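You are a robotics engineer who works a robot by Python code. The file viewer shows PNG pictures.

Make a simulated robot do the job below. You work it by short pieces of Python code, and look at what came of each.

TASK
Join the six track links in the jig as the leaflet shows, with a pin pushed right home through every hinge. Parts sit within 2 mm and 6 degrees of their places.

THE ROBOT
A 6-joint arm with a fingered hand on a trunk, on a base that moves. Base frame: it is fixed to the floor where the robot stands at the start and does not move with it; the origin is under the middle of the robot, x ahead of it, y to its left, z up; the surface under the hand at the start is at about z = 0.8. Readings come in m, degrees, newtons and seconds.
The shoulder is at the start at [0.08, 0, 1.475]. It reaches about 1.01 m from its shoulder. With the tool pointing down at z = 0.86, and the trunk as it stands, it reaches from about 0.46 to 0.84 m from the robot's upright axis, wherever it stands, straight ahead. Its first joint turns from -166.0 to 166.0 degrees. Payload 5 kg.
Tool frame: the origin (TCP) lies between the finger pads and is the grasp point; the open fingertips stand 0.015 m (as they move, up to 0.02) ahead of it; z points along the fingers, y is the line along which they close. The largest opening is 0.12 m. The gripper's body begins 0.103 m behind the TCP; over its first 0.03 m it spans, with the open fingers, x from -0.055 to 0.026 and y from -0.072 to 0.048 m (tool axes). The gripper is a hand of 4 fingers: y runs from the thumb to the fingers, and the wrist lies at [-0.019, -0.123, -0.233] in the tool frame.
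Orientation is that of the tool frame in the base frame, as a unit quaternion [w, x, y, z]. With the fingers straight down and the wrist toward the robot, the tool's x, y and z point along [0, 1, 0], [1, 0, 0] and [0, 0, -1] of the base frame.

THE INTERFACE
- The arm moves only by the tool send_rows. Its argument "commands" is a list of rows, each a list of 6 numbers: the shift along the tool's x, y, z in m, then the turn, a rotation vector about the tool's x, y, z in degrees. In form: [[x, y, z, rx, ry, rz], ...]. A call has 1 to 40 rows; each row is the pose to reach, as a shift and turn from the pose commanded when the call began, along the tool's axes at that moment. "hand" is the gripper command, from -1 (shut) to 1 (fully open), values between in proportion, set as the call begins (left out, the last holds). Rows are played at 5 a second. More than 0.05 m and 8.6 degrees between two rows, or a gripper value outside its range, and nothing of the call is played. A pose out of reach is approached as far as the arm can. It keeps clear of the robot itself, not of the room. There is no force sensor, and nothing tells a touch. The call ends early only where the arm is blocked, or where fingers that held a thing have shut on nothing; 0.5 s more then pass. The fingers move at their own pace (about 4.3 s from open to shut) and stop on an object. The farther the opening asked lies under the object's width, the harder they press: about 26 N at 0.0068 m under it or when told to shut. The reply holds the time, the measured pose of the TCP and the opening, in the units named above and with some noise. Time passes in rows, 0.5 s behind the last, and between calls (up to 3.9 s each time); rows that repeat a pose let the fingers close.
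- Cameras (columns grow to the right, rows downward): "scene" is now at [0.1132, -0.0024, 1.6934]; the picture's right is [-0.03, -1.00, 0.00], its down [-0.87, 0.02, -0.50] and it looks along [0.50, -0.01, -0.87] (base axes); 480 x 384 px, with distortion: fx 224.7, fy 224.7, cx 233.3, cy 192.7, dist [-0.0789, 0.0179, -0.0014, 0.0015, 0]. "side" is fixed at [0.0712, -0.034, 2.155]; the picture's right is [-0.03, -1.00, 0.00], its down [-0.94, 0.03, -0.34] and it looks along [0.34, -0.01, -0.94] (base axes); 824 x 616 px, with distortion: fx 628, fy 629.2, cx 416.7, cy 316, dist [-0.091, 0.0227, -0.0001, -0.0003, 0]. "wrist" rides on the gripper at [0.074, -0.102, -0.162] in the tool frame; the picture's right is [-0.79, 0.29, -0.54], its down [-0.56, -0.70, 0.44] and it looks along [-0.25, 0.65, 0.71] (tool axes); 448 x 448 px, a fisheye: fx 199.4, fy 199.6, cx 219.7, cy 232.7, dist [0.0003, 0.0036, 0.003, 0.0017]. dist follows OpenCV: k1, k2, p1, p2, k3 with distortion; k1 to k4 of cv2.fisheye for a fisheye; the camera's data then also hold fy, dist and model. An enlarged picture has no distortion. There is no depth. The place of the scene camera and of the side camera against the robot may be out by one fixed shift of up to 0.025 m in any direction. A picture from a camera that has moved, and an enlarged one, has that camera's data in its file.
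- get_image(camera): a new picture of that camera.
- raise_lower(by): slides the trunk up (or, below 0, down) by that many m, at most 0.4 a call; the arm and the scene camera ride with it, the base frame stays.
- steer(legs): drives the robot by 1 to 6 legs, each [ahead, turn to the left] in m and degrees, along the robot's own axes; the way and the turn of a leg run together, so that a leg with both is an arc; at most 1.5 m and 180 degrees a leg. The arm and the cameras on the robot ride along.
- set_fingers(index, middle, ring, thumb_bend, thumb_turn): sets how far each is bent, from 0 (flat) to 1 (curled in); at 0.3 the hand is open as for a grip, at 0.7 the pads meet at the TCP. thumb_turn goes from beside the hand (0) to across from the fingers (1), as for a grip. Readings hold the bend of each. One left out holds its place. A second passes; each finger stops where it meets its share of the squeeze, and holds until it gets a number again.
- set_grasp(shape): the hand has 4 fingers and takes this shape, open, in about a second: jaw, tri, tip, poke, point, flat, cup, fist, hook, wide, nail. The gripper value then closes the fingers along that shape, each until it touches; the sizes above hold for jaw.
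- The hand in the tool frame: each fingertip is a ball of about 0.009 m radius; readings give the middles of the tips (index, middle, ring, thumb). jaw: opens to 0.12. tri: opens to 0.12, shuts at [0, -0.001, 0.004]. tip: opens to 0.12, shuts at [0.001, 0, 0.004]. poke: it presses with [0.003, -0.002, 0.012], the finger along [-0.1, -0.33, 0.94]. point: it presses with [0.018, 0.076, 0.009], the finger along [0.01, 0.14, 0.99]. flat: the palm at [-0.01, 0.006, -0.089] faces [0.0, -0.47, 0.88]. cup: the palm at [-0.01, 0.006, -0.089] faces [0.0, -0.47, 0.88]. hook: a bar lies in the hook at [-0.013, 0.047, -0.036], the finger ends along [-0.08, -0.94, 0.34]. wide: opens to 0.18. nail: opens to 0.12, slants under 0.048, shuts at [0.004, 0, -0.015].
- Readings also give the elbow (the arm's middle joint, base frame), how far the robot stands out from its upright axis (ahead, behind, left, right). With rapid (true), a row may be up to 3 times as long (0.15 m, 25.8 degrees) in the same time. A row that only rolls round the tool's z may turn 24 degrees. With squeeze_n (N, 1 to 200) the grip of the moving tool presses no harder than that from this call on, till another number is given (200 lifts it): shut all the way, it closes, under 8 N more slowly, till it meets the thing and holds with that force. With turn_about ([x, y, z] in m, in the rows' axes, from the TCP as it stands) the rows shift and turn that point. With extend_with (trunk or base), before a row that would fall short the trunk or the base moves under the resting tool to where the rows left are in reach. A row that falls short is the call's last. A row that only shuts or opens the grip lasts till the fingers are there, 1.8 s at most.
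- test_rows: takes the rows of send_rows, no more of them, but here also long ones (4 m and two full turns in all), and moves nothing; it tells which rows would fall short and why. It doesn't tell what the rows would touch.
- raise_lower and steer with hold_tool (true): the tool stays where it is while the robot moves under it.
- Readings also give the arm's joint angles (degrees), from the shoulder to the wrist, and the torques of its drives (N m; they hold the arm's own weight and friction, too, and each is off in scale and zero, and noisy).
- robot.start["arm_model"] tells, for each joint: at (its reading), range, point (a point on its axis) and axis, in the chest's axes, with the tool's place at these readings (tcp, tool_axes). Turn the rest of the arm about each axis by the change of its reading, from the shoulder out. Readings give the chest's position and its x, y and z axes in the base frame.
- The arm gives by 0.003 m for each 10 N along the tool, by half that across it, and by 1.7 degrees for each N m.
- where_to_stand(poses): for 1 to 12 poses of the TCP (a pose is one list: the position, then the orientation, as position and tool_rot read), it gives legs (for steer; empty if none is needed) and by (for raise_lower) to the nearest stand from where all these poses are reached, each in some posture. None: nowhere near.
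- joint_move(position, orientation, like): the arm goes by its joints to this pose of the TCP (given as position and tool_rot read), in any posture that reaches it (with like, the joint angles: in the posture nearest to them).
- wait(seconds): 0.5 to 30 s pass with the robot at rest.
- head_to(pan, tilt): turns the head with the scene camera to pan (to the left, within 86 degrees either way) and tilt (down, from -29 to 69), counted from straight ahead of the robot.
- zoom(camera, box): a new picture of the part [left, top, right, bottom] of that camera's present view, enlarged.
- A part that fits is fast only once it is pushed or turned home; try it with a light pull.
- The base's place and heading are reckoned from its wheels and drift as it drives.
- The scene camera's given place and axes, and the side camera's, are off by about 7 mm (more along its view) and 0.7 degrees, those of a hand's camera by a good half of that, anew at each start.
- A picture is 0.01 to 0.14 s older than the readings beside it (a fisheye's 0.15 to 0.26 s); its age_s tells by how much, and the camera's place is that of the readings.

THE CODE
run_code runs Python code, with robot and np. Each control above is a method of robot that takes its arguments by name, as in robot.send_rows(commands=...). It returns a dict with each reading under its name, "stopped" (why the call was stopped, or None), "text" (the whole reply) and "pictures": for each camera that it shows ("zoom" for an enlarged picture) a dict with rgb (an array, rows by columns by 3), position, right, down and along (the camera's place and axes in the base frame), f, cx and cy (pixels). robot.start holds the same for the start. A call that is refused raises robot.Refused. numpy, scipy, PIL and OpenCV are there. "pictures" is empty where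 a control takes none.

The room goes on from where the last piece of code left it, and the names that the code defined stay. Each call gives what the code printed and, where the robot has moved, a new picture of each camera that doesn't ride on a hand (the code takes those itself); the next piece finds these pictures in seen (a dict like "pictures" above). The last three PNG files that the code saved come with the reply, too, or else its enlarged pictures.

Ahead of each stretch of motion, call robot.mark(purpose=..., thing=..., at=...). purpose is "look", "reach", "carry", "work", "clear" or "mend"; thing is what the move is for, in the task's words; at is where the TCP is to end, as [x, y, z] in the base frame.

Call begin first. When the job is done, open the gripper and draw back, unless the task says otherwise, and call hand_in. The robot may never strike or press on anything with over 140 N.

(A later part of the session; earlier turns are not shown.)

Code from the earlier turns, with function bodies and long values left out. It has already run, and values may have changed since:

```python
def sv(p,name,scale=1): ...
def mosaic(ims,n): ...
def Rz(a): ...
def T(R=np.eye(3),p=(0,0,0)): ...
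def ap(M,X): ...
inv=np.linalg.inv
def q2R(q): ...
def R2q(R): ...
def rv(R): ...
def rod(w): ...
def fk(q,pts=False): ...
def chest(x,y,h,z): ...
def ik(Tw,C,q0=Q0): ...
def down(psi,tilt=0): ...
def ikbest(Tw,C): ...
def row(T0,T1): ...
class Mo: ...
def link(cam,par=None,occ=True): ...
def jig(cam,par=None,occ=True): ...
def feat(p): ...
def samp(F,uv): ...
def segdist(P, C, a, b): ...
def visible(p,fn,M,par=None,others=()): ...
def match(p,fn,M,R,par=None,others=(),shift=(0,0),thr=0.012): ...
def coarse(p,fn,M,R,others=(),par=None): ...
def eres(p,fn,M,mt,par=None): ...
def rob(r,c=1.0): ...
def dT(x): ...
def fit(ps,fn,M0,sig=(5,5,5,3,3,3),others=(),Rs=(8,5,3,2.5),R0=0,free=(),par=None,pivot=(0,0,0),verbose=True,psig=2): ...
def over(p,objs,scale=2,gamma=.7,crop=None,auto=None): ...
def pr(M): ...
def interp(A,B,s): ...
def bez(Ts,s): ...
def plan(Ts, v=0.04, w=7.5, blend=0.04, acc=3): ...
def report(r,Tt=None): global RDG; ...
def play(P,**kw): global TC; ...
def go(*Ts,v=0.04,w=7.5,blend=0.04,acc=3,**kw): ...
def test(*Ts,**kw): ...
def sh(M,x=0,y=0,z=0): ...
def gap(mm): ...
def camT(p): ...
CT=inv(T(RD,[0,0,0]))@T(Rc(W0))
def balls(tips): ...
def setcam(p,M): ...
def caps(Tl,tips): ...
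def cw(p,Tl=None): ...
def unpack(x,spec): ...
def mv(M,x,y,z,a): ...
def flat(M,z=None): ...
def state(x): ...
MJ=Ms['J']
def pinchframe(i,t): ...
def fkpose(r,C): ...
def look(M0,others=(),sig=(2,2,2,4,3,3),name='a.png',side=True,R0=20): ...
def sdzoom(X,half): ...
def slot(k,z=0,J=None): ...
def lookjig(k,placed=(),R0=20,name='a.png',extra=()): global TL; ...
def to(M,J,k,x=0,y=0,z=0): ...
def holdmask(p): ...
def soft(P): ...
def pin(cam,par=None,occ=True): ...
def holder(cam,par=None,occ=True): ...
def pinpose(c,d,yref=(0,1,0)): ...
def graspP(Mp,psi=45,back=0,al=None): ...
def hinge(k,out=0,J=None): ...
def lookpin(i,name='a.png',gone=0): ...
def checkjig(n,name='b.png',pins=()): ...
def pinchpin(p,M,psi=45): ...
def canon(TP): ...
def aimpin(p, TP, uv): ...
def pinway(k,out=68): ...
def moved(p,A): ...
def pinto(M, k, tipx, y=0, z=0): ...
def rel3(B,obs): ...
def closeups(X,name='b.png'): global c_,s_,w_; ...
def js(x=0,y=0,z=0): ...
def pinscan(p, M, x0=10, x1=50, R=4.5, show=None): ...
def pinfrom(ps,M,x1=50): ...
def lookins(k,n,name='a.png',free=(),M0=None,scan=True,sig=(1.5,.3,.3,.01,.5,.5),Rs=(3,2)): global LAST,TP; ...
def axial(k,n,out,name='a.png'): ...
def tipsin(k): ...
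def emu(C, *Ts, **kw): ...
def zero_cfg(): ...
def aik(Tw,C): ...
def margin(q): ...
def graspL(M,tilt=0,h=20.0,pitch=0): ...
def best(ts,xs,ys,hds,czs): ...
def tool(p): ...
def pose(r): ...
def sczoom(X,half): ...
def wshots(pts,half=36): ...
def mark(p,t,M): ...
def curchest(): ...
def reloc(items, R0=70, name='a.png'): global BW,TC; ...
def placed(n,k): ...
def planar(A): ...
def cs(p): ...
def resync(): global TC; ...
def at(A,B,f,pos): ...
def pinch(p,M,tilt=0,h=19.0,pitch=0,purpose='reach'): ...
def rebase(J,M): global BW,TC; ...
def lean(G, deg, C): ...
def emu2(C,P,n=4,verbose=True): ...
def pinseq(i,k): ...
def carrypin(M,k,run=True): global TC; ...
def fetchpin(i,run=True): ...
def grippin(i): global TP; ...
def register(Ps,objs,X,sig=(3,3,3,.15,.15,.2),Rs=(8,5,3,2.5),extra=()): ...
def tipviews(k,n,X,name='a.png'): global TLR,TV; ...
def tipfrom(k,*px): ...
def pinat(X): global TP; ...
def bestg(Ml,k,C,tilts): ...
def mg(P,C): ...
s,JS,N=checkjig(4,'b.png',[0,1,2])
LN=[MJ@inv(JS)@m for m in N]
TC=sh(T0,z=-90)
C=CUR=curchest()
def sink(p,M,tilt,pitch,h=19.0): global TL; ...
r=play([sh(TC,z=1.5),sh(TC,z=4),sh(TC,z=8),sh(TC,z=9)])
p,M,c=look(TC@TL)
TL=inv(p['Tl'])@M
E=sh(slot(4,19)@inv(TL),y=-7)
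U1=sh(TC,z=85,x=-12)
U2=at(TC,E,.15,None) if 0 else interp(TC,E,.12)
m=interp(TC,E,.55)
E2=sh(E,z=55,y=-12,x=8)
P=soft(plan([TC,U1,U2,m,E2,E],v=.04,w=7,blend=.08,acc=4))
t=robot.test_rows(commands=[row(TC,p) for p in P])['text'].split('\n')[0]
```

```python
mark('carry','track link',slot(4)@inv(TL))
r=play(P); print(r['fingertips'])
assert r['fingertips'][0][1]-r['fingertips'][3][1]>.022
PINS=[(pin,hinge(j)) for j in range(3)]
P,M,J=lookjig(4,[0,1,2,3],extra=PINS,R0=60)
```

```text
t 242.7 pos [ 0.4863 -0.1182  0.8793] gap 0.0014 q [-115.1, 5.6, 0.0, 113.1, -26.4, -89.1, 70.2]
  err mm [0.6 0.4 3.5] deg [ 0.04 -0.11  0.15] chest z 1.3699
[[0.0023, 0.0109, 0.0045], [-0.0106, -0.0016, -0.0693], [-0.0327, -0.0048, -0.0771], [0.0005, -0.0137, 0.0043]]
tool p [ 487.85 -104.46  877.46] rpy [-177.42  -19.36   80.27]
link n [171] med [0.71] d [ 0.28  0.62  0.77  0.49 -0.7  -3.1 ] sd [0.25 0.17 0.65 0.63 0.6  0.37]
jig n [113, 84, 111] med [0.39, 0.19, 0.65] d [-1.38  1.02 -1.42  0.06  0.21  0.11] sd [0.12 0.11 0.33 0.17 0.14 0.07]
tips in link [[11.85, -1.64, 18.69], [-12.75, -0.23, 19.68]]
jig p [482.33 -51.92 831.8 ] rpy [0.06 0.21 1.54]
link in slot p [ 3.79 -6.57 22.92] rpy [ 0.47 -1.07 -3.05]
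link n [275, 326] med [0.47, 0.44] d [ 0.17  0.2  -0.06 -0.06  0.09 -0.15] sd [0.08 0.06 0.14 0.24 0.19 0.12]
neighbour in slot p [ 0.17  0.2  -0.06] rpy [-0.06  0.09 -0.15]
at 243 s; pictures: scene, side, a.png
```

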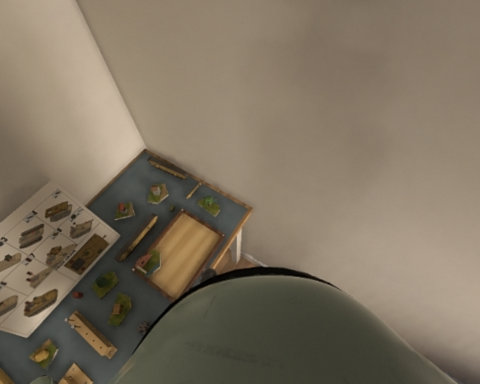

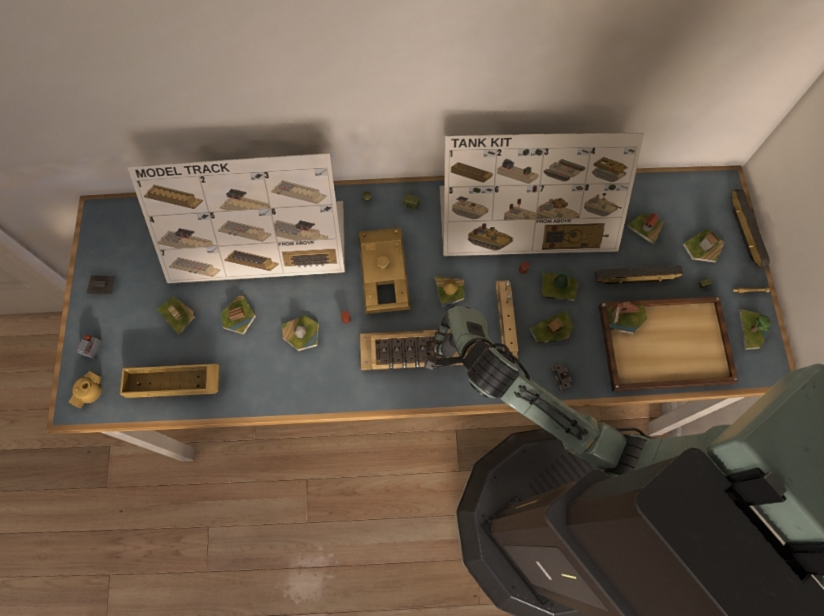

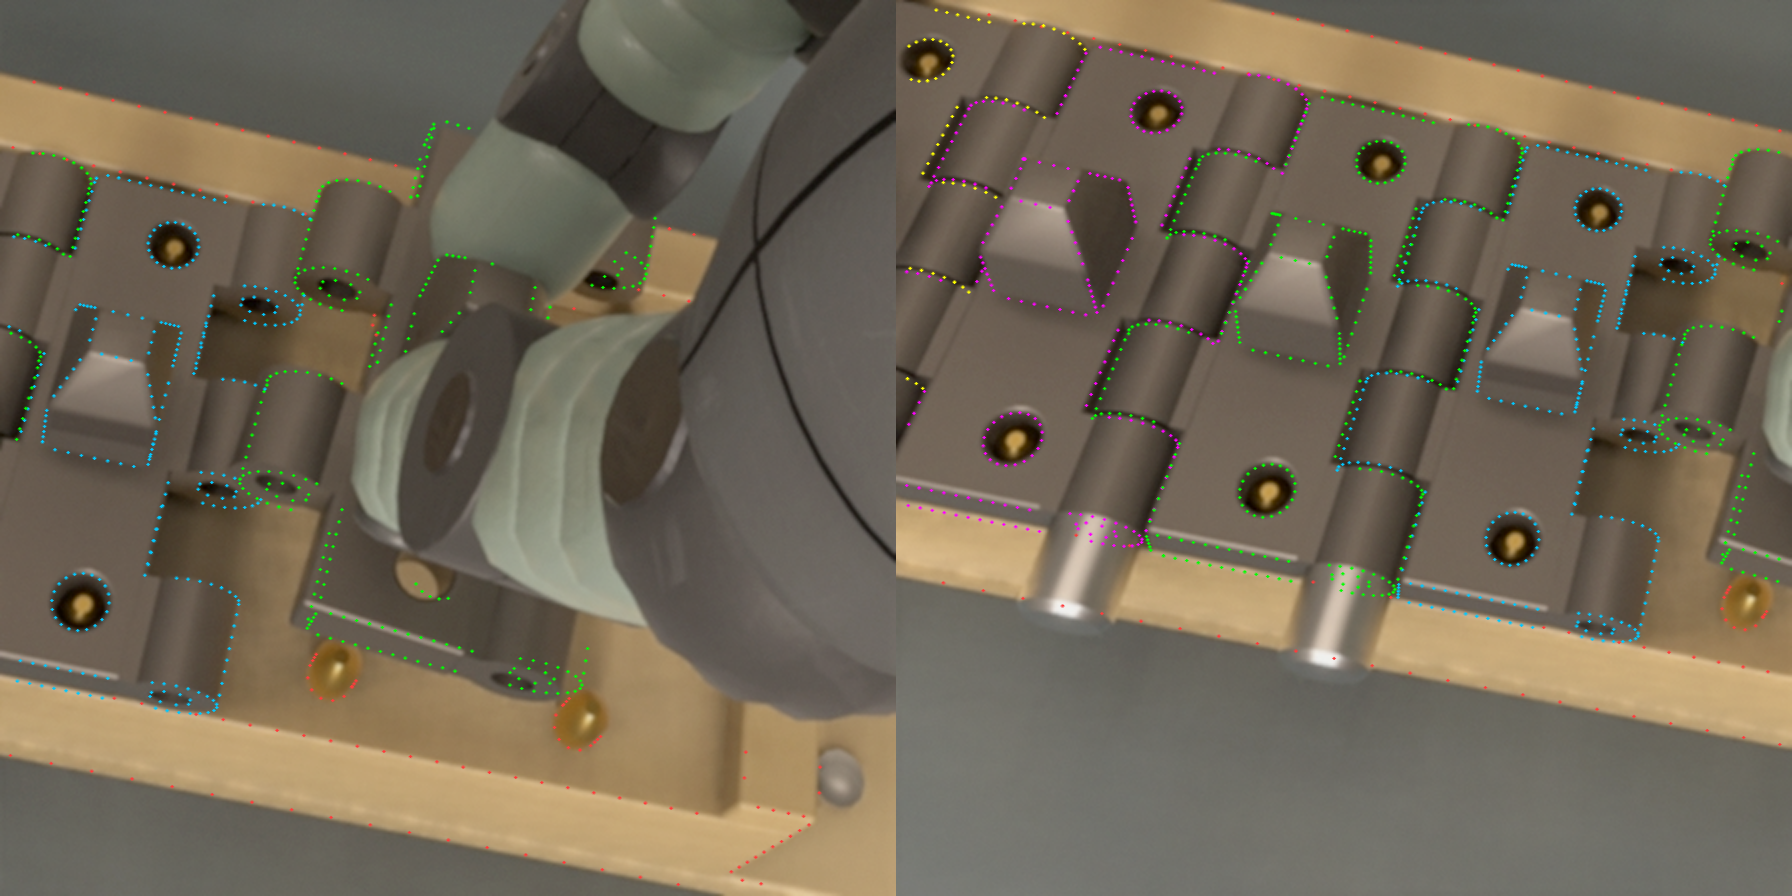

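```python
TL=TL@T(Rz(-3))
for _ in range(2): P,M,J=lookjig(4,[0,1,2,3],extra=PINS,R0=20)
```

```text
tool p [ 487.85 -104.46  877.46] rpy [-177.42  -19.36   80.27]
link n [249] med [0.29] d [-0.24  0.11 -0.26  1.39  1.3   0.38] sd [0.17 0.14 0.48 0.48 0.41 0.17]
jig n [109, 84, 113] med [0.25, 0.24, 0.56] d [-1.43  0.97 -1.32  0.03  0.23  0.07] sd [0.12 0.11 0.33 0.17 0.15 0.07]
tips in link [[12.15, -1.2, 19.26], [-12.51, -0.9, 19.68]]
jig p [482.28 -51.98 831.9 ] rpy [0.03 0.23 1.5 ]
link in slot p [ 3.26 -5.88 22.55] rpy [ 1.93  0.23 -5.61]
link n [275, 326] med [0.43, 0.47] d [ 0.15  0.22 -0.05 -0.06  0.08 -0.13] sd [0.08 0.06 0.14 0.24 0.19 0.12]
neighbour in slot p [ 0.15  0.22 -0.05] rpy [-0.06  0.08 -0.13]
tool p [ 487.85 -104.46  877.46] rpy [-177.42  -19.36   80.27]
link n [248] med [0.28] d [ 0.08  0.07 -0.08 -0.04  0.08 -0.02] sd [0.18 0.15 0.47 0.5  0.41 0.17]
jig n [111, 84, 113] med [0.3, 0.19, 0.58] d [-1.4   0.99 -1.36  0.05  0.22  0.09] sd [0.12 0.11 0.32 0.17 0.14 0.07]
tips in link [[12.07, -1.26, 19.35], [-12.59, -0.97, 19.74]]
jig p [482.31 -51.96 831.86] rpy [0.05 0.22 1.52]
link in slot p [ 3.28 -5.85 22.52] rpy [ 1.88  0.31 -5.65]
link n [280, 324] med [0.45, 0.48] d [ 0.16  0.22 -0.05 -0.06  0.1  -0.14] sd [0.08 0.05 0.14 0.23 0.19 0.12]
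neighbour in slot p [ 0.16  0.22 -0.05] rpy [-0.06  0.1  -0.14]
at 243 s; pictures: a.png
```

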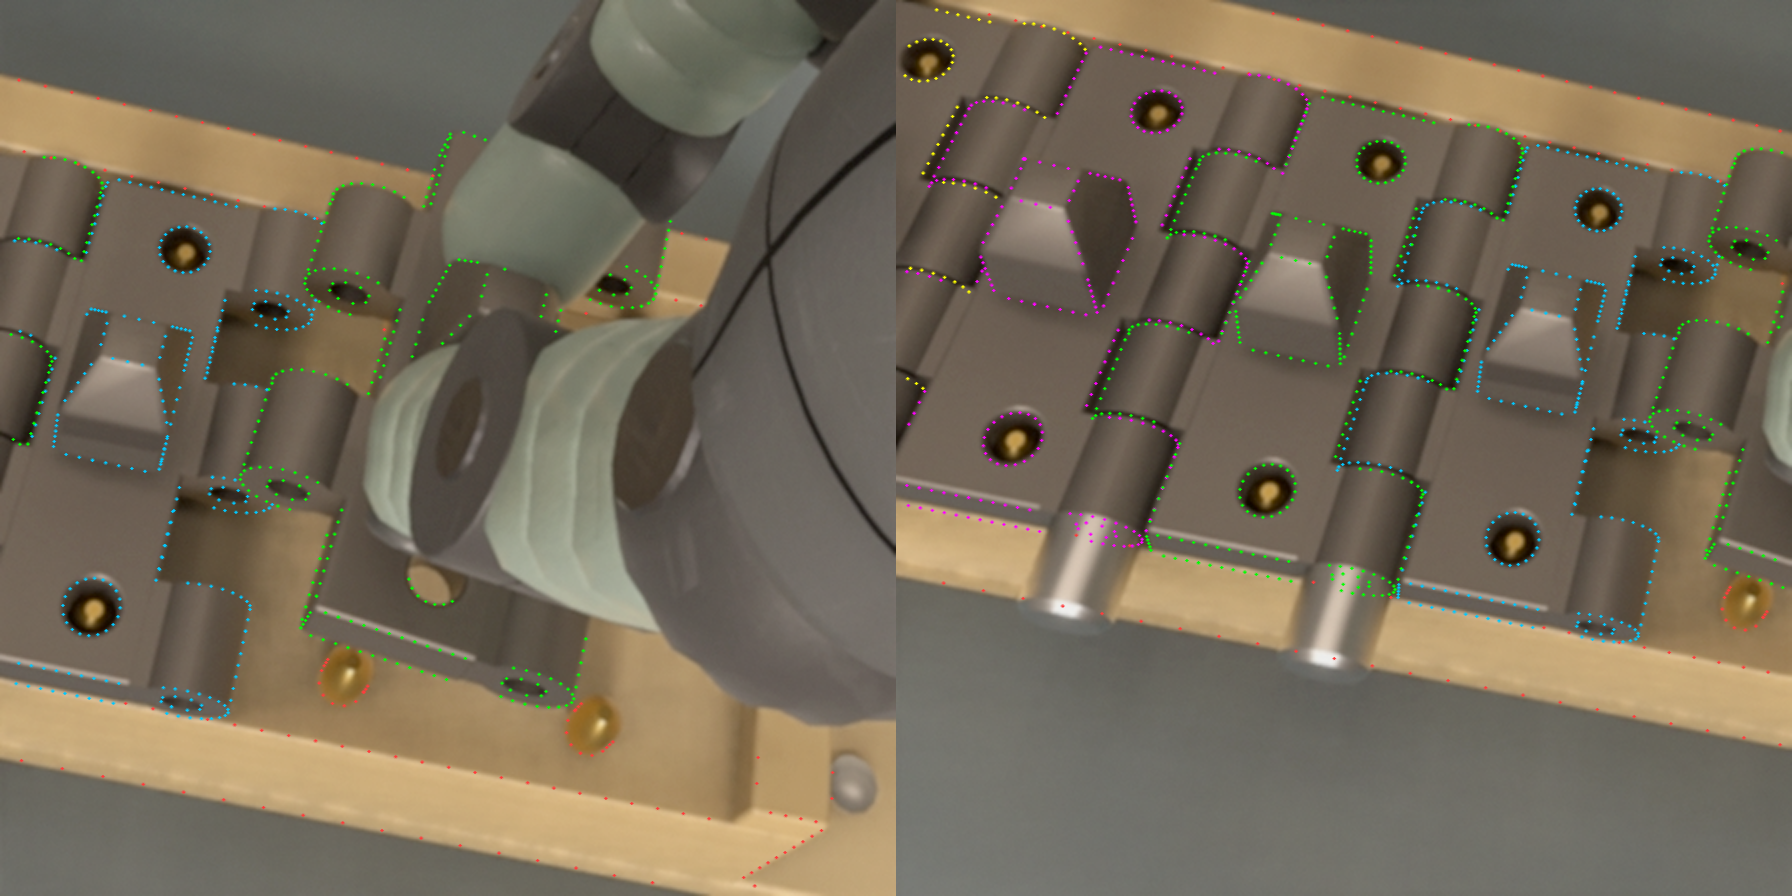

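```python
G=to(M,J,4,0,0,11.8)
r=play([sh(interp(TC,G,.45),z=1.5),sh(interp(TC,G,.85),z=1.2),interp(TC,G,.98),G])
for _ in range(2): P,M,J=lookjig(4,[0,1,2,3],extra=PINS,R0=20)
```

```text
t 243.8 pos [ 0.4832 -0.1119  0.8673] gap 0.0014 q [-114.7, 5.4, 0.0, 111.6, -24.3, -86.6, 65.4]
  err mm [0.5 0.3 2.1] deg [ 0.15  0.07 -0.32] chest z 1.3699
tool p [483.81 -98.24 866.14] rpy [-177.67  -17.73   85.7 ]
link n [249] med [0.3] d [ 0.03 -0.01 -0.    0.2   0.06  0.09] sd [0.17 0.13 0.45 0.47 0.39 0.15]
jig n [101, 82, 96] med [0.28, 0.15, 0.45] d [-1.68  0.46  0.36  0.    0.19  0.17] sd [0.14 0.16 0.31 0.17 0.14 0.08]
tips in link [[12.04, -1.27, 19.37], [-12.62, -0.94, 19.74]]
jig p [482.03 -52.48 833.58] rpy [0.   0.19 1.61]
link in slot p [-0.72  0.28  9.3 ] rpy [ 0.47  0.34 -0.3 ]
link n [276, 273] med [0.51, 0.48] d [ 0.16  0.15 -0.07 -0.07  0.07 -0.16] sd [0.08 0.05 0.14 0.23 0.18 0.12]
neighbour in slot p [ 0.16  0.15 -0.07] rpy [-0.07  0.07 -0.16]
tool p [483.81 -98.24 866.14] rpy [-177.67  -17.73   85.7 ]
link n [248] med [0.29] d [-0.    0.    0.01  0.   -0.02  0.01] sd [0.17 0.13 0.45 0.47 0.39 0.15]
jig n [101, 82, 96] med [0.29, 0.15, 0.45] d [-1.68  0.46  0.36 -0.    0.19  0.17] sd [0.14 0.16 0.31 0.17 0.14 0.08]
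tips in link [[12.04, -1.28, 19.36], [-12.62, -0.94, 19.73]]
jig p [482.04 -52.48 833.58] rpy [-0.    0.19  1.61]
link in slot p [-0.71  0.29  9.31] rpy [ 0.47  0.32 -0.3 ]
link n [272, 277] med [0.5, 0.48] d [ 0.16  0.15 -0.07 -0.06  0.07 -0.16] sd [0.08 0.05 0.14 0.23 0.18 0.12]
neighbour in slot p [ 0.16  0.15 -0.07] rpy [-0.06  0.07 -0.16]
at 244 s; pictures: scene, side, a.png
```

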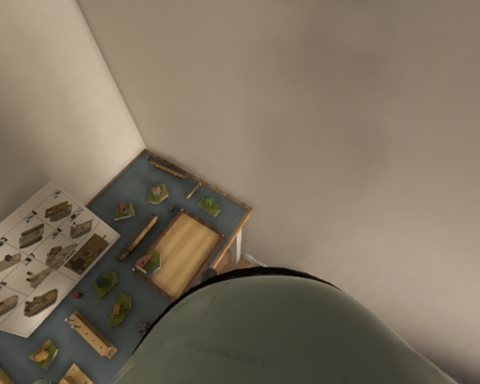

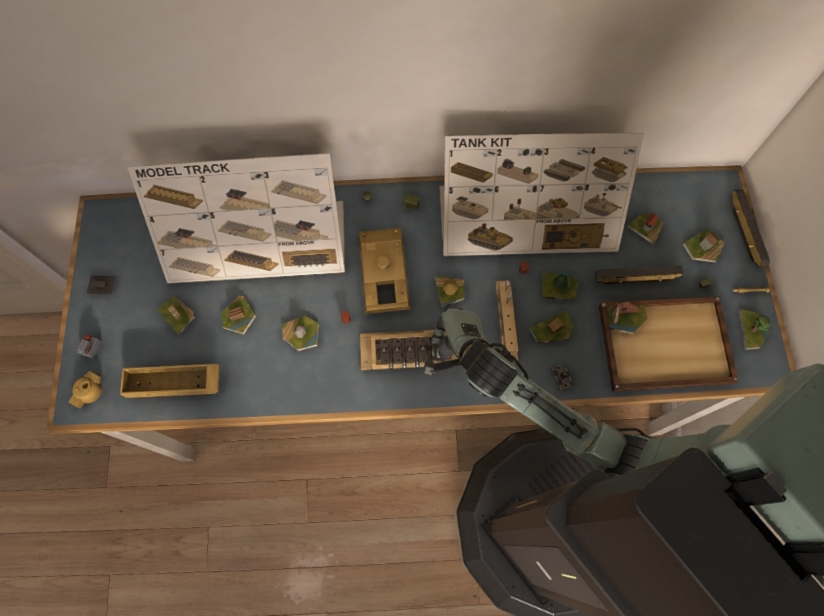

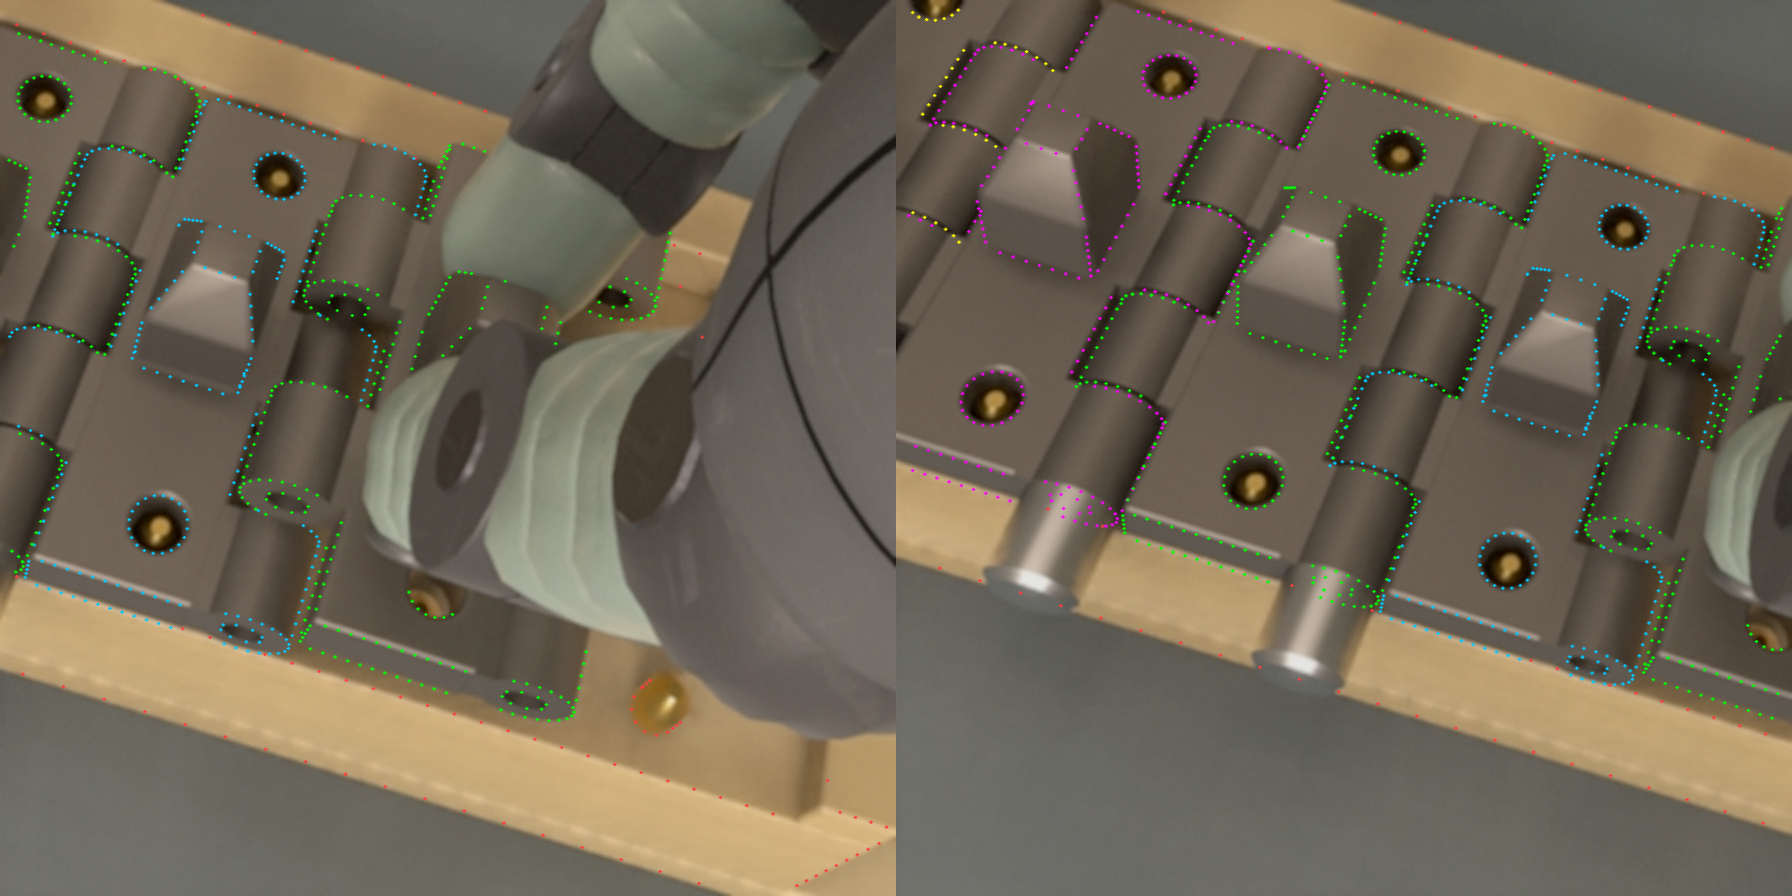

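```python
s=moved(sdzoom(ap(slot(4),[0,.016,.01]),22),MJ@inv(JS)); Mw=MJ@inv(J)@M
w=moved(cw(wshots([ap(M,[-.0,.014,.0])],22)[0][0],P[0]['Tl']),MJ@inv(J))
sv(mosaic([over(s,[(link,Mw),(link,LN[3])],1.25),over(w,[],2)],2),'a.png')
```

```text
at 244 s; pictures: none, as the robot has not moved
```

```python
sv(mosaic([over(s,[(link,Mw),(link,LN[3])],1.2),over(s,[],1.2)],2),'a.png'); sv(over(w,[],2.5),'b.png')
```

```text
at 244 s; pictures: a.png, b.png
```

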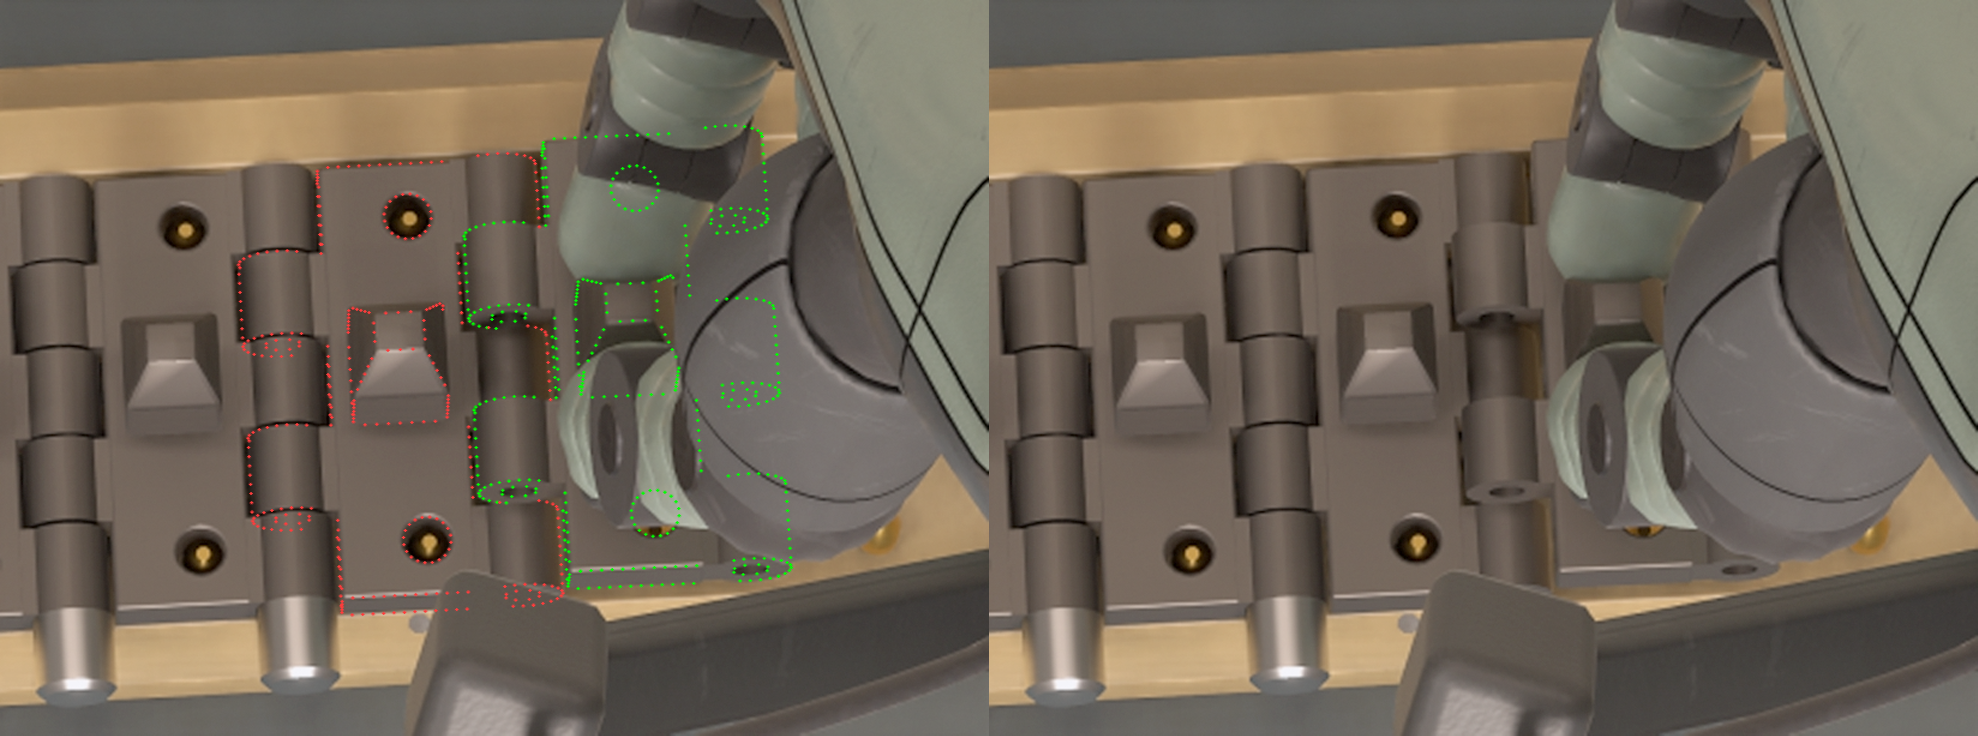

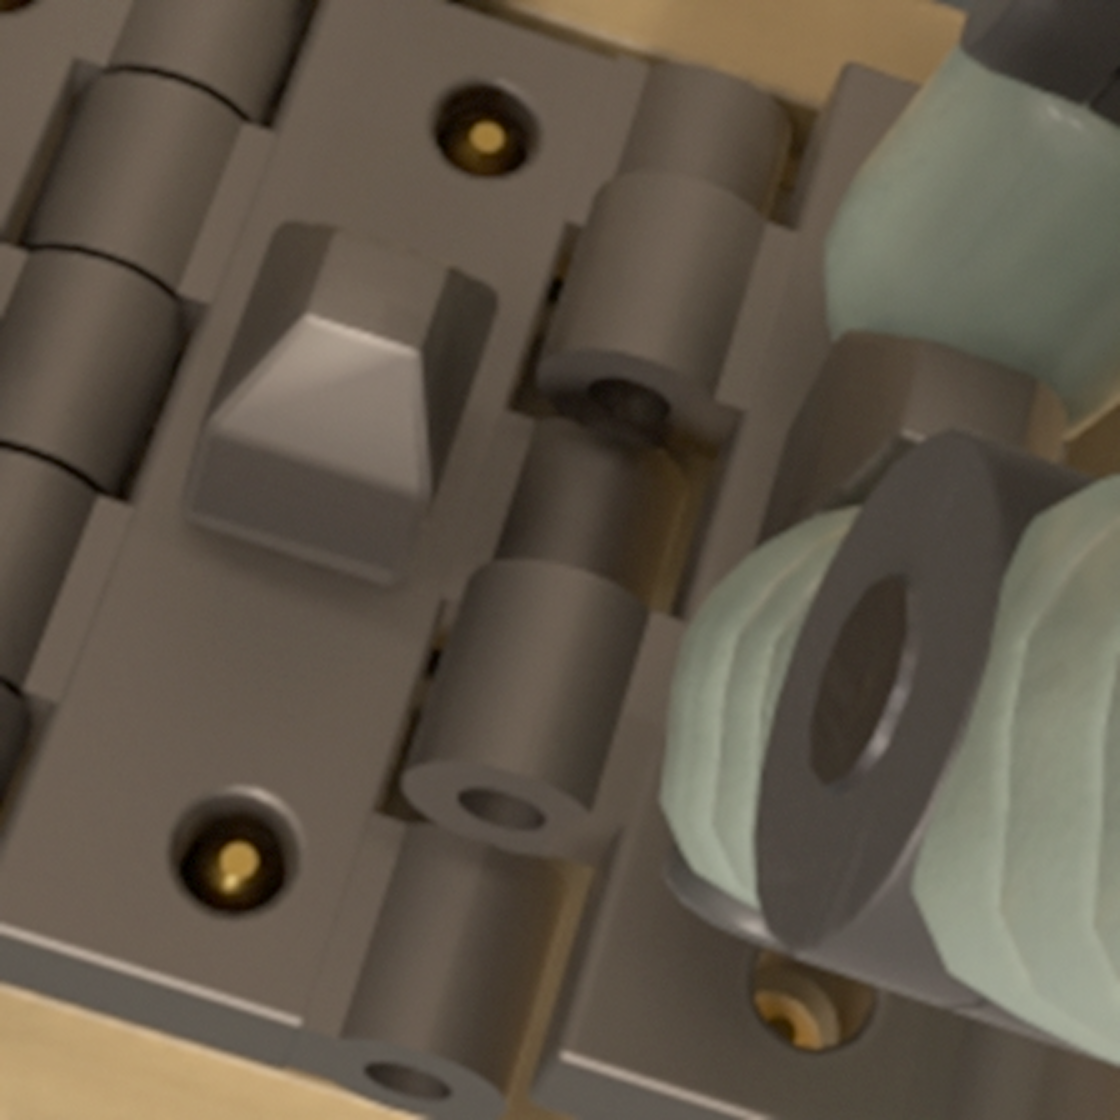

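```python
r=play([js(.9,-.1,.3),js(1.0,-.1,-.6),js(1.0,-.1,-2.3),js(1.0,-.1,-3.0)]); print(r['fingertips'],r['joint torques'])
P,M,J=lookjig(4,[0,1,2,3],extra=PINS,R0=20)
```

```text
t 244.7 pos [ 0.4863 -0.1129  0.8671] gap 0.0015 q [-114.5, 5.3, 0.0, 111.5, -24.3, -86.1, 65.4]
  err mm [ 2.6 -0.6  4.9] deg [ 0.3  -0.11 -0.26] chest z 1.3699
[[0.0023, 0.0109, 0.0045], [-0.0106, -0.0016, -0.0693], [-0.0327, -0.0048, -0.0771], [0.0005, -0.0137, 0.0043]] [-1.01, 12.0, 1.41, 9.92, -0.59, 0.46, 0.04]
tool p [ 485.13 -100.99  866.15] rpy [-177.88  -17.77   85.68]
link n [246] med [0.28] d [-0.04 -0.14  0.14 -0.15 -0.16  0.39] sd [0.17 0.14 0.45 0.48 0.39 0.16]
jig n [105, 88, 94] med [0.24, 0.15, 0.35] d [-2.18 -1.98  0.96 -0.04  0.13  0.1 ] sd [0.13 0.15 0.29 0.17 0.14 0.08]
tips in link [[12.08, -1.23, 19.18], [-12.58, -0.72, 19.62]]
jig p [481.6  -54.94 834.18] rpy [-0.04  0.13  1.53]
link in slot p [ 1.2  -0.24  8.84] rpy [0.37 0.02 0.09]
link n [279, 282] med [0.52, 0.48] d [ 0.15  0.15 -0.08 -0.07  0.03 -0.13] sd [0.08 0.05 0.14 0.23 0.18 0.12]
neighbour in slot p [ 0.15  0.15 -0.08] rpy [-0.07  0.03 -0.13]
at 245 s; pictures: scene, side, a.png
```

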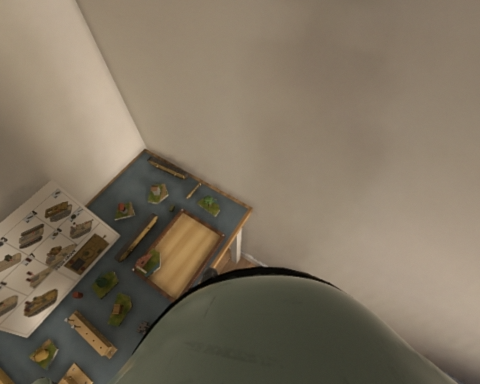

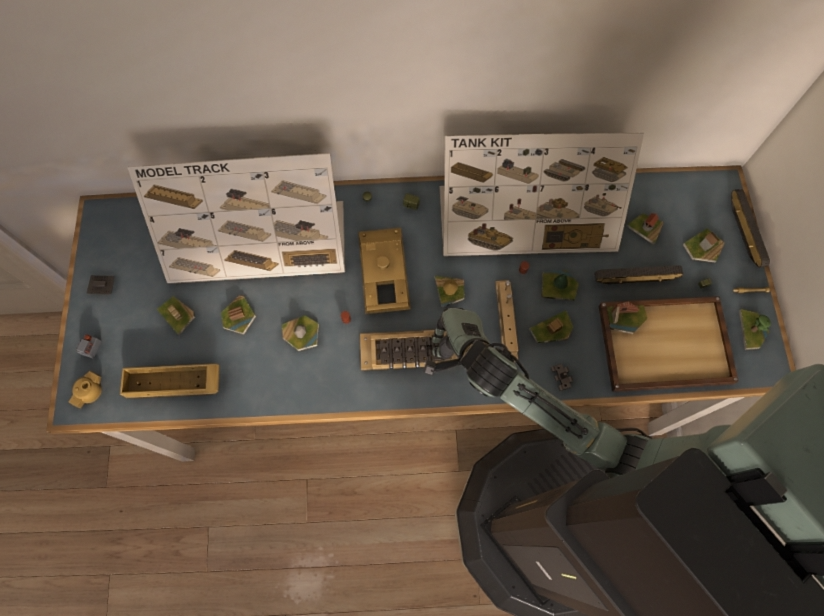

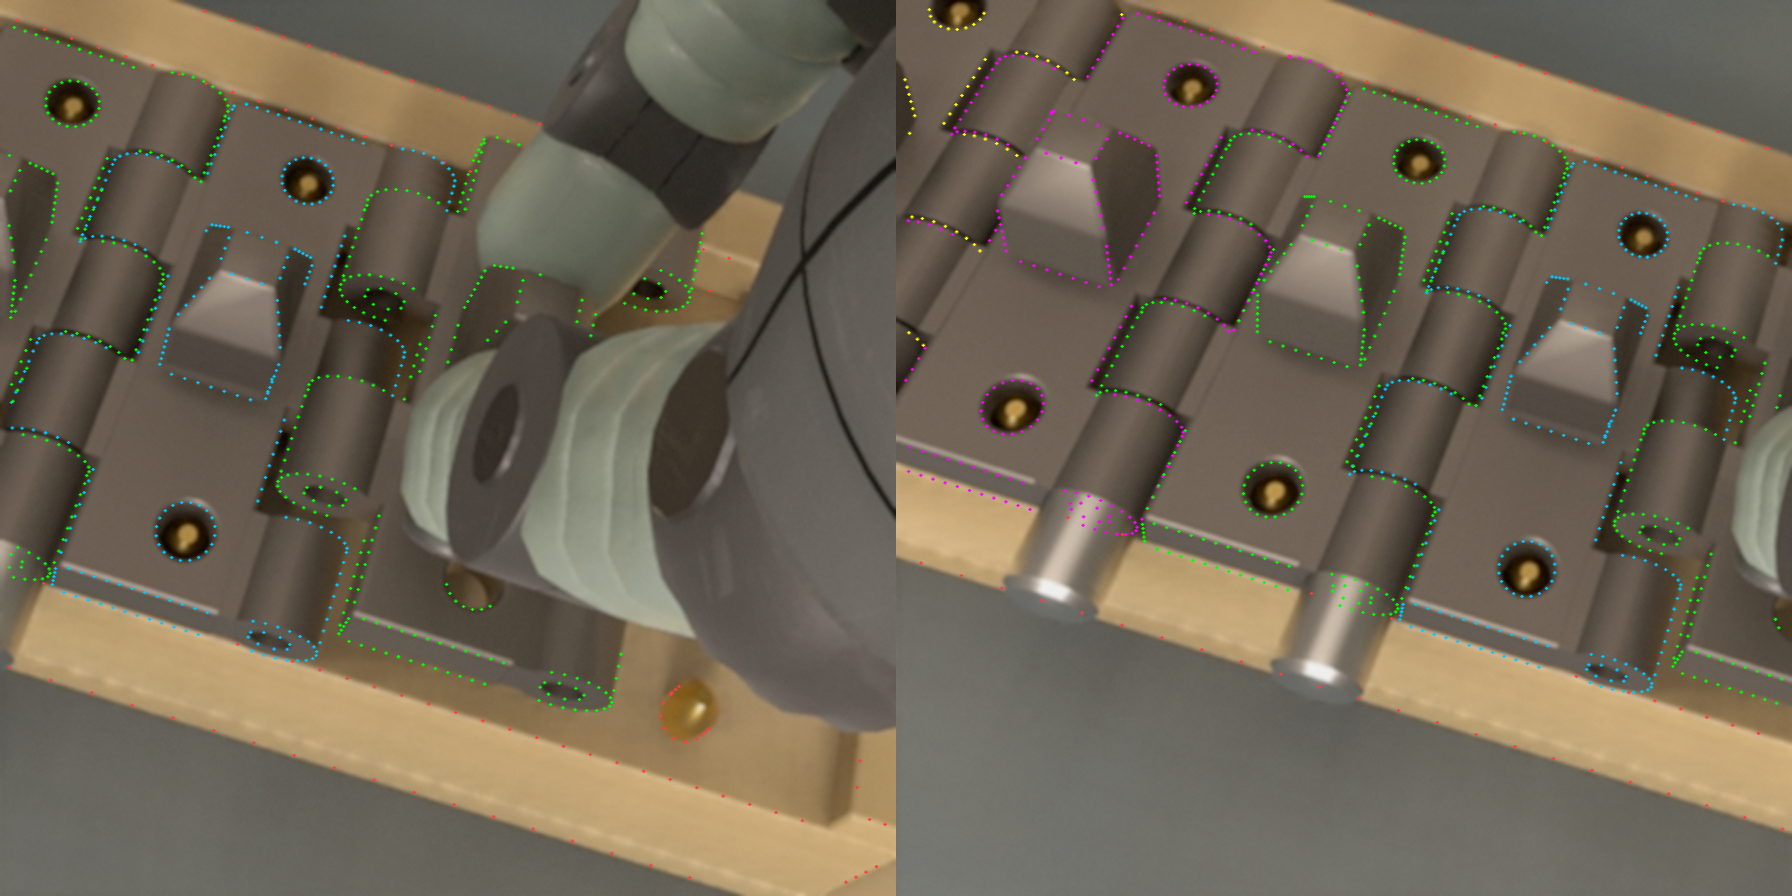

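```python
r=play([js(-.5,.1,1.0),js(-1.0,.2,1.1),js(-1.3,.3,1.0)]); print(r['fingertips'],r['joint torques'])
P,M,J=lookjig(4,[0,1,2,3],extra=PINS,R0=20)
```

```text
t 245.6 pos [ 0.4837 -0.1136  0.8646] gap 0.0015 q [-114.8, 5.3, 0.0, 111.3, -24.4, -86.2, 65.7]
  err mm [ 1.3 -1.6  1.4] deg [ 0.14 -0.11 -0.26] chest z 1.3698
[[0.0023, 0.0109, 0.0045], [-0.0106, -0.0016, -0.0693], [-0.0327, -0.0048, -0.0771], [0.0005, -0.0137, 0.0043]] [-0.11, 14.83, 0.78, 10.17, -0.63, 1.1, 0.01]
tool p [484.21 -99.18 864.51] rpy [-177.83  -17.66   85.65]
link n [237] med [0.29] d [ 0.08 -0.04 -0.03  0.48  0.06 -0.13] sd [0.17 0.14 0.47 0.49 0.42 0.15]
jig n [98, 80, 97] med [0.26, 0.26, 0.56] d [-2.17 -0.39 -0.61 -0.    0.26  0.13] sd [0.14 0.16 0.31 0.17 0.14 0.08]
tips in link [[12.0, -1.16, 19.24], [-12.66, -0.7, 19.65]]
jig p [481.57 -53.35 832.61] rpy [0.   0.26 1.57]
link in slot p [0.3  0.09 8.76] rpy [ 0.71  0.02 -0.09]
link n [275, 280] med [0.48, 0.51] d [ 0.18  0.31 -0.07 -0.1   0.07 -0.14] sd [0.08 0.05 0.14 0.23 0.18 0.12]
neighbour in slot p [ 0.18  0.31 -0.07] rpy [-0.1   0.07 -0.14]
at 246 s; pictures: scene, side, a.png
```

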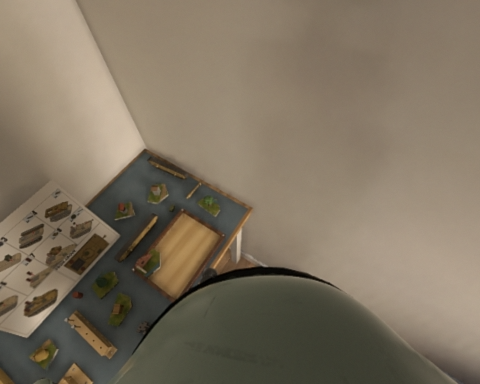

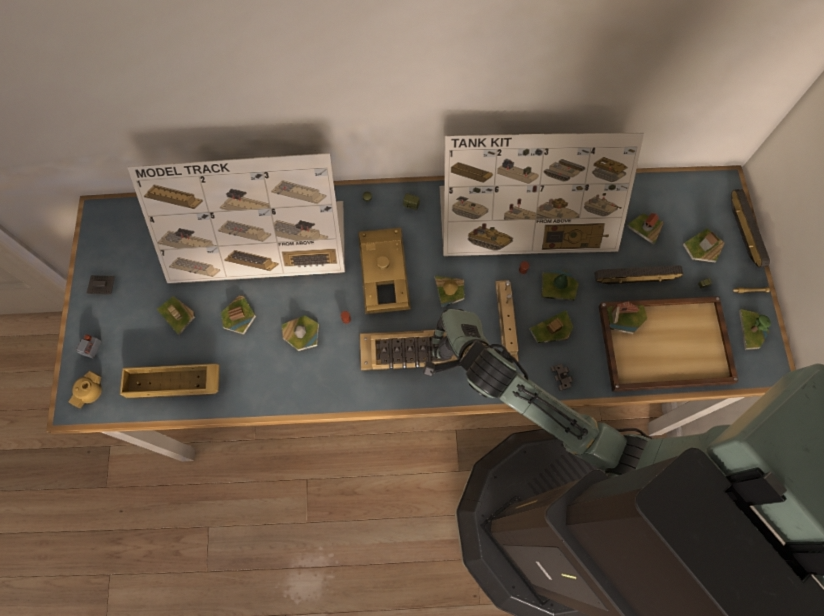

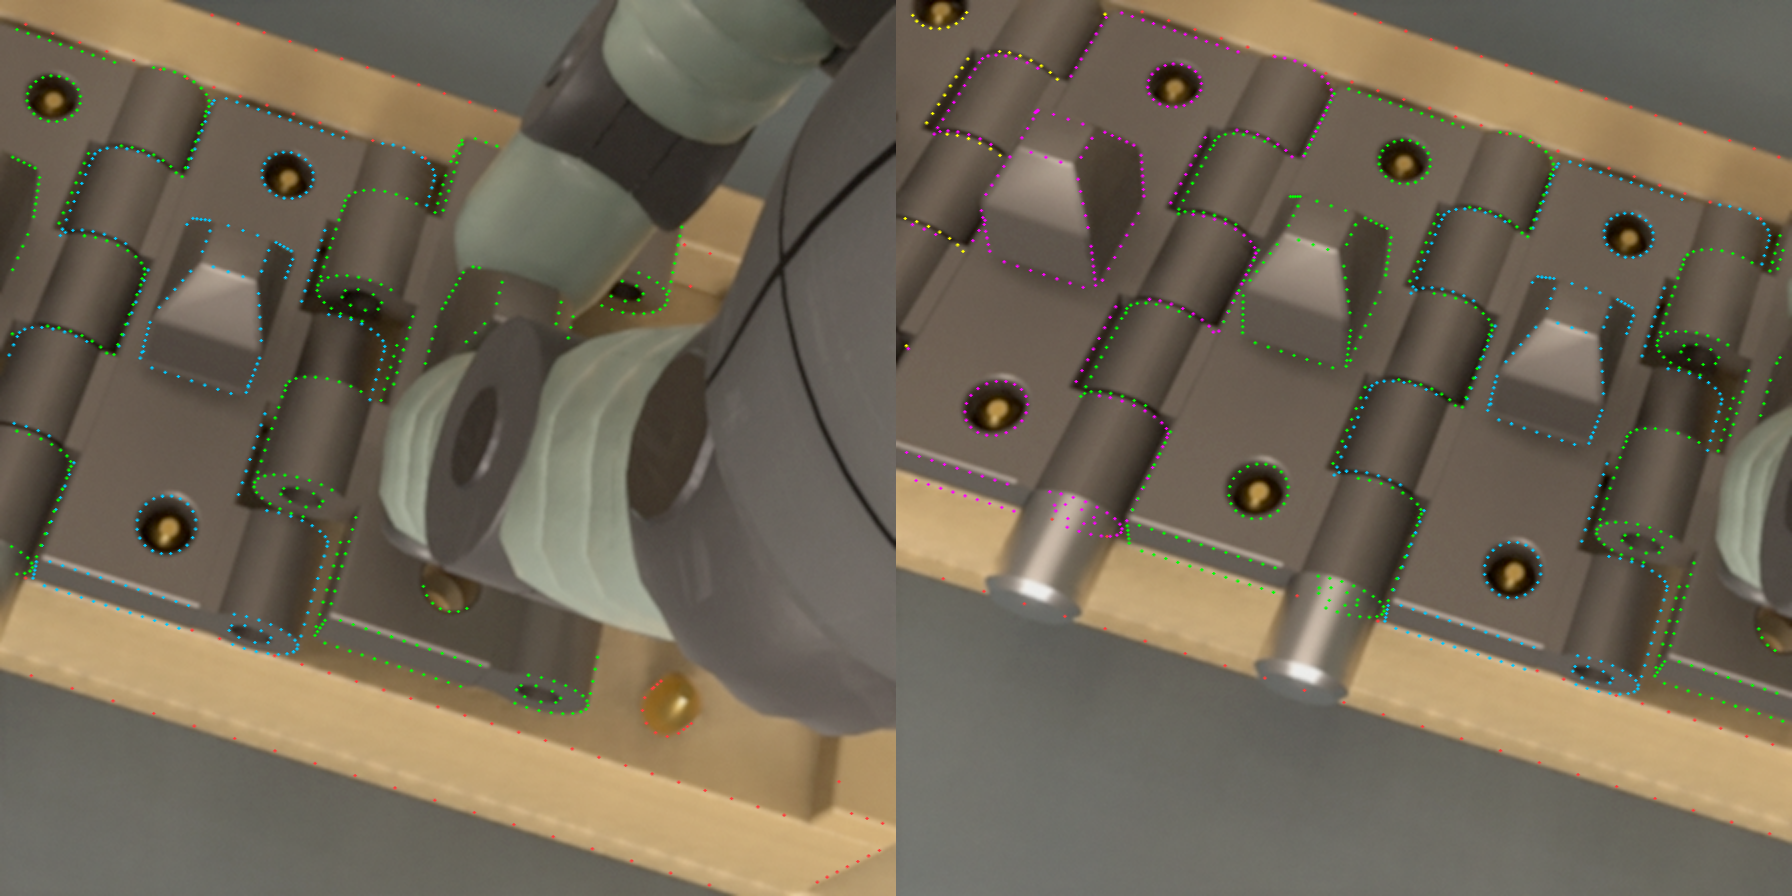

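```python
r=play([js(-.1,.1,-1.5),js(-.1,.1,-3.0),js(-.1,.1,-3.3)]); print(r['fingertips'],r['joint torques'])
P,M,J=lookjig(4,[0,1,2,3],extra=PINS,R0=20)
e=inv(slot(4,0,J))@M
if e[2,3]<.0075 and abs(e[2,0])<.025:
    z=e[2,3]*1000; dy=float(np.clip(.2-e[1,3]*1000,-1,1))
    r=play([js(0,dy*.8,-1.5),js(0,dy,-z*.6),js(0,dy,-z),js(0,dy,-z-1.5),js(0,dy,-z-2.2),js(0,dy,-z-2.3)]); print(r['fingertips'],r['joint torques'])
    P,M,J=lookjig(4,[0,1,2,3],extra=PINS,R0=20)
```

```text
t 246.2 pos [ 0.4843 -0.1116  0.8643] gap 0.0015 q [-114.8, 5.2, 0.0, 111.0, -24.4, -85.8, 65.8]
  err mm [2.  0.3 4.4] deg [ 0.3  -0.11 -0.26] chest z 1.3699
[[0.0023, 0.0109, 0.0045], [-0.0106, -0.0016, -0.0693], [-0.0327, -0.0048, -0.0771], [0.0005, -0.0137, 0.0043]] [-0.97, 13.43, 1.57, 10.09, -0.56, 0.92, 0.1]
tool p [483.15 -98.59 862.4 ] rpy [-177.77  -17.72   85.62]
link n [228] med [0.27] d [-0.02 -0.06 -0.05 -0.03  0.08 -0.  ] sd [0.18 0.13 0.47 0.48 0.43 0.15]
jig n [91, 80, 92] med [0.35, 0.29, 0.4] d [-2.22 -0.23  0.11  0.01  0.16  0.11] sd [0.16 0.18 0.32 0.17 0.14 0.09]
tips in link [[12.02, -1.1, 19.3], [-12.64, -0.64, 19.68]]
jig p [481.52 -53.19 833.33] rpy [0.01 0.16 1.55]
link in slot p [-0.73  0.5   5.88] rpy [ 0.74  0.25 -0.08]
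link n [287, 284] med [0.48, 0.49] d [-0.22  0.09 -0.08 -0.09  0.07 -0.56] sd [0.08 0.05 0.14 0.23 0.18 0.12]
neighbour in slot p [-0.22  0.09 -0.08] rpy [-0.09  0.07 -0.56]
t 247.5 pos [ 0.4836 -0.1135  0.8582] gap 0.0015 q [-114.8, 4.9, 0.0, 110.3, -24.5, -84.8, 66.2]
  err mm [ 1.3 -1.3  6.4] deg [ 0.3  -0.11 -0.26] chest z 1.3701
[[0.0023, 0.0109, 0.0045], [-0.0106, -0.0016, -0.0693], [-0.0327, -0.0048, -0.0771], [0.0005, -0.0137, 0.0043]] [-0.36, 10.65, 1.37, 7.5, -0.21, 0.07, -0.21]
tool p [484.22 -99.47 856.15] rpy [-177.97  -17.92   85.7 ]
link n [191] med [0.4] d [ 0.15  0.02 -0.4  -0.44 -0.27  0.04] sd [0.19 0.14 0.5  0.53 0.43 0.19]
jig n [68, 71, 72] med [0.31, 0.38, 0.45] d [-1.73 -0.55  0.29 -0.01  0.09  0.19] sd [0.18 0.23 0.34 0.18 0.15 0.1 ]
tips in link [[11.87, -1.13, 19.64], [-12.78, -0.66, 20.14]]
jig p [482.01 -53.49 833.51] rpy [-0.01  0.09  1.63]
link in slot p [ 0.11 -0.14 -0.95] rpy [ 0.49 -0.17 -0.12]
link n [296, 301] med [0.54, 0.49] d [-0.16 -0.03 -0.07 -0.08  0.05 -0.36] sd [0.08 0.05 0.14 0.22 0.18 0.11]
neighbour in slot p [-0.16 -0.03 -0.07] rpy [-0.08  0.05 -0.36]
at 248 s; pictures: scene, side, a.png
```

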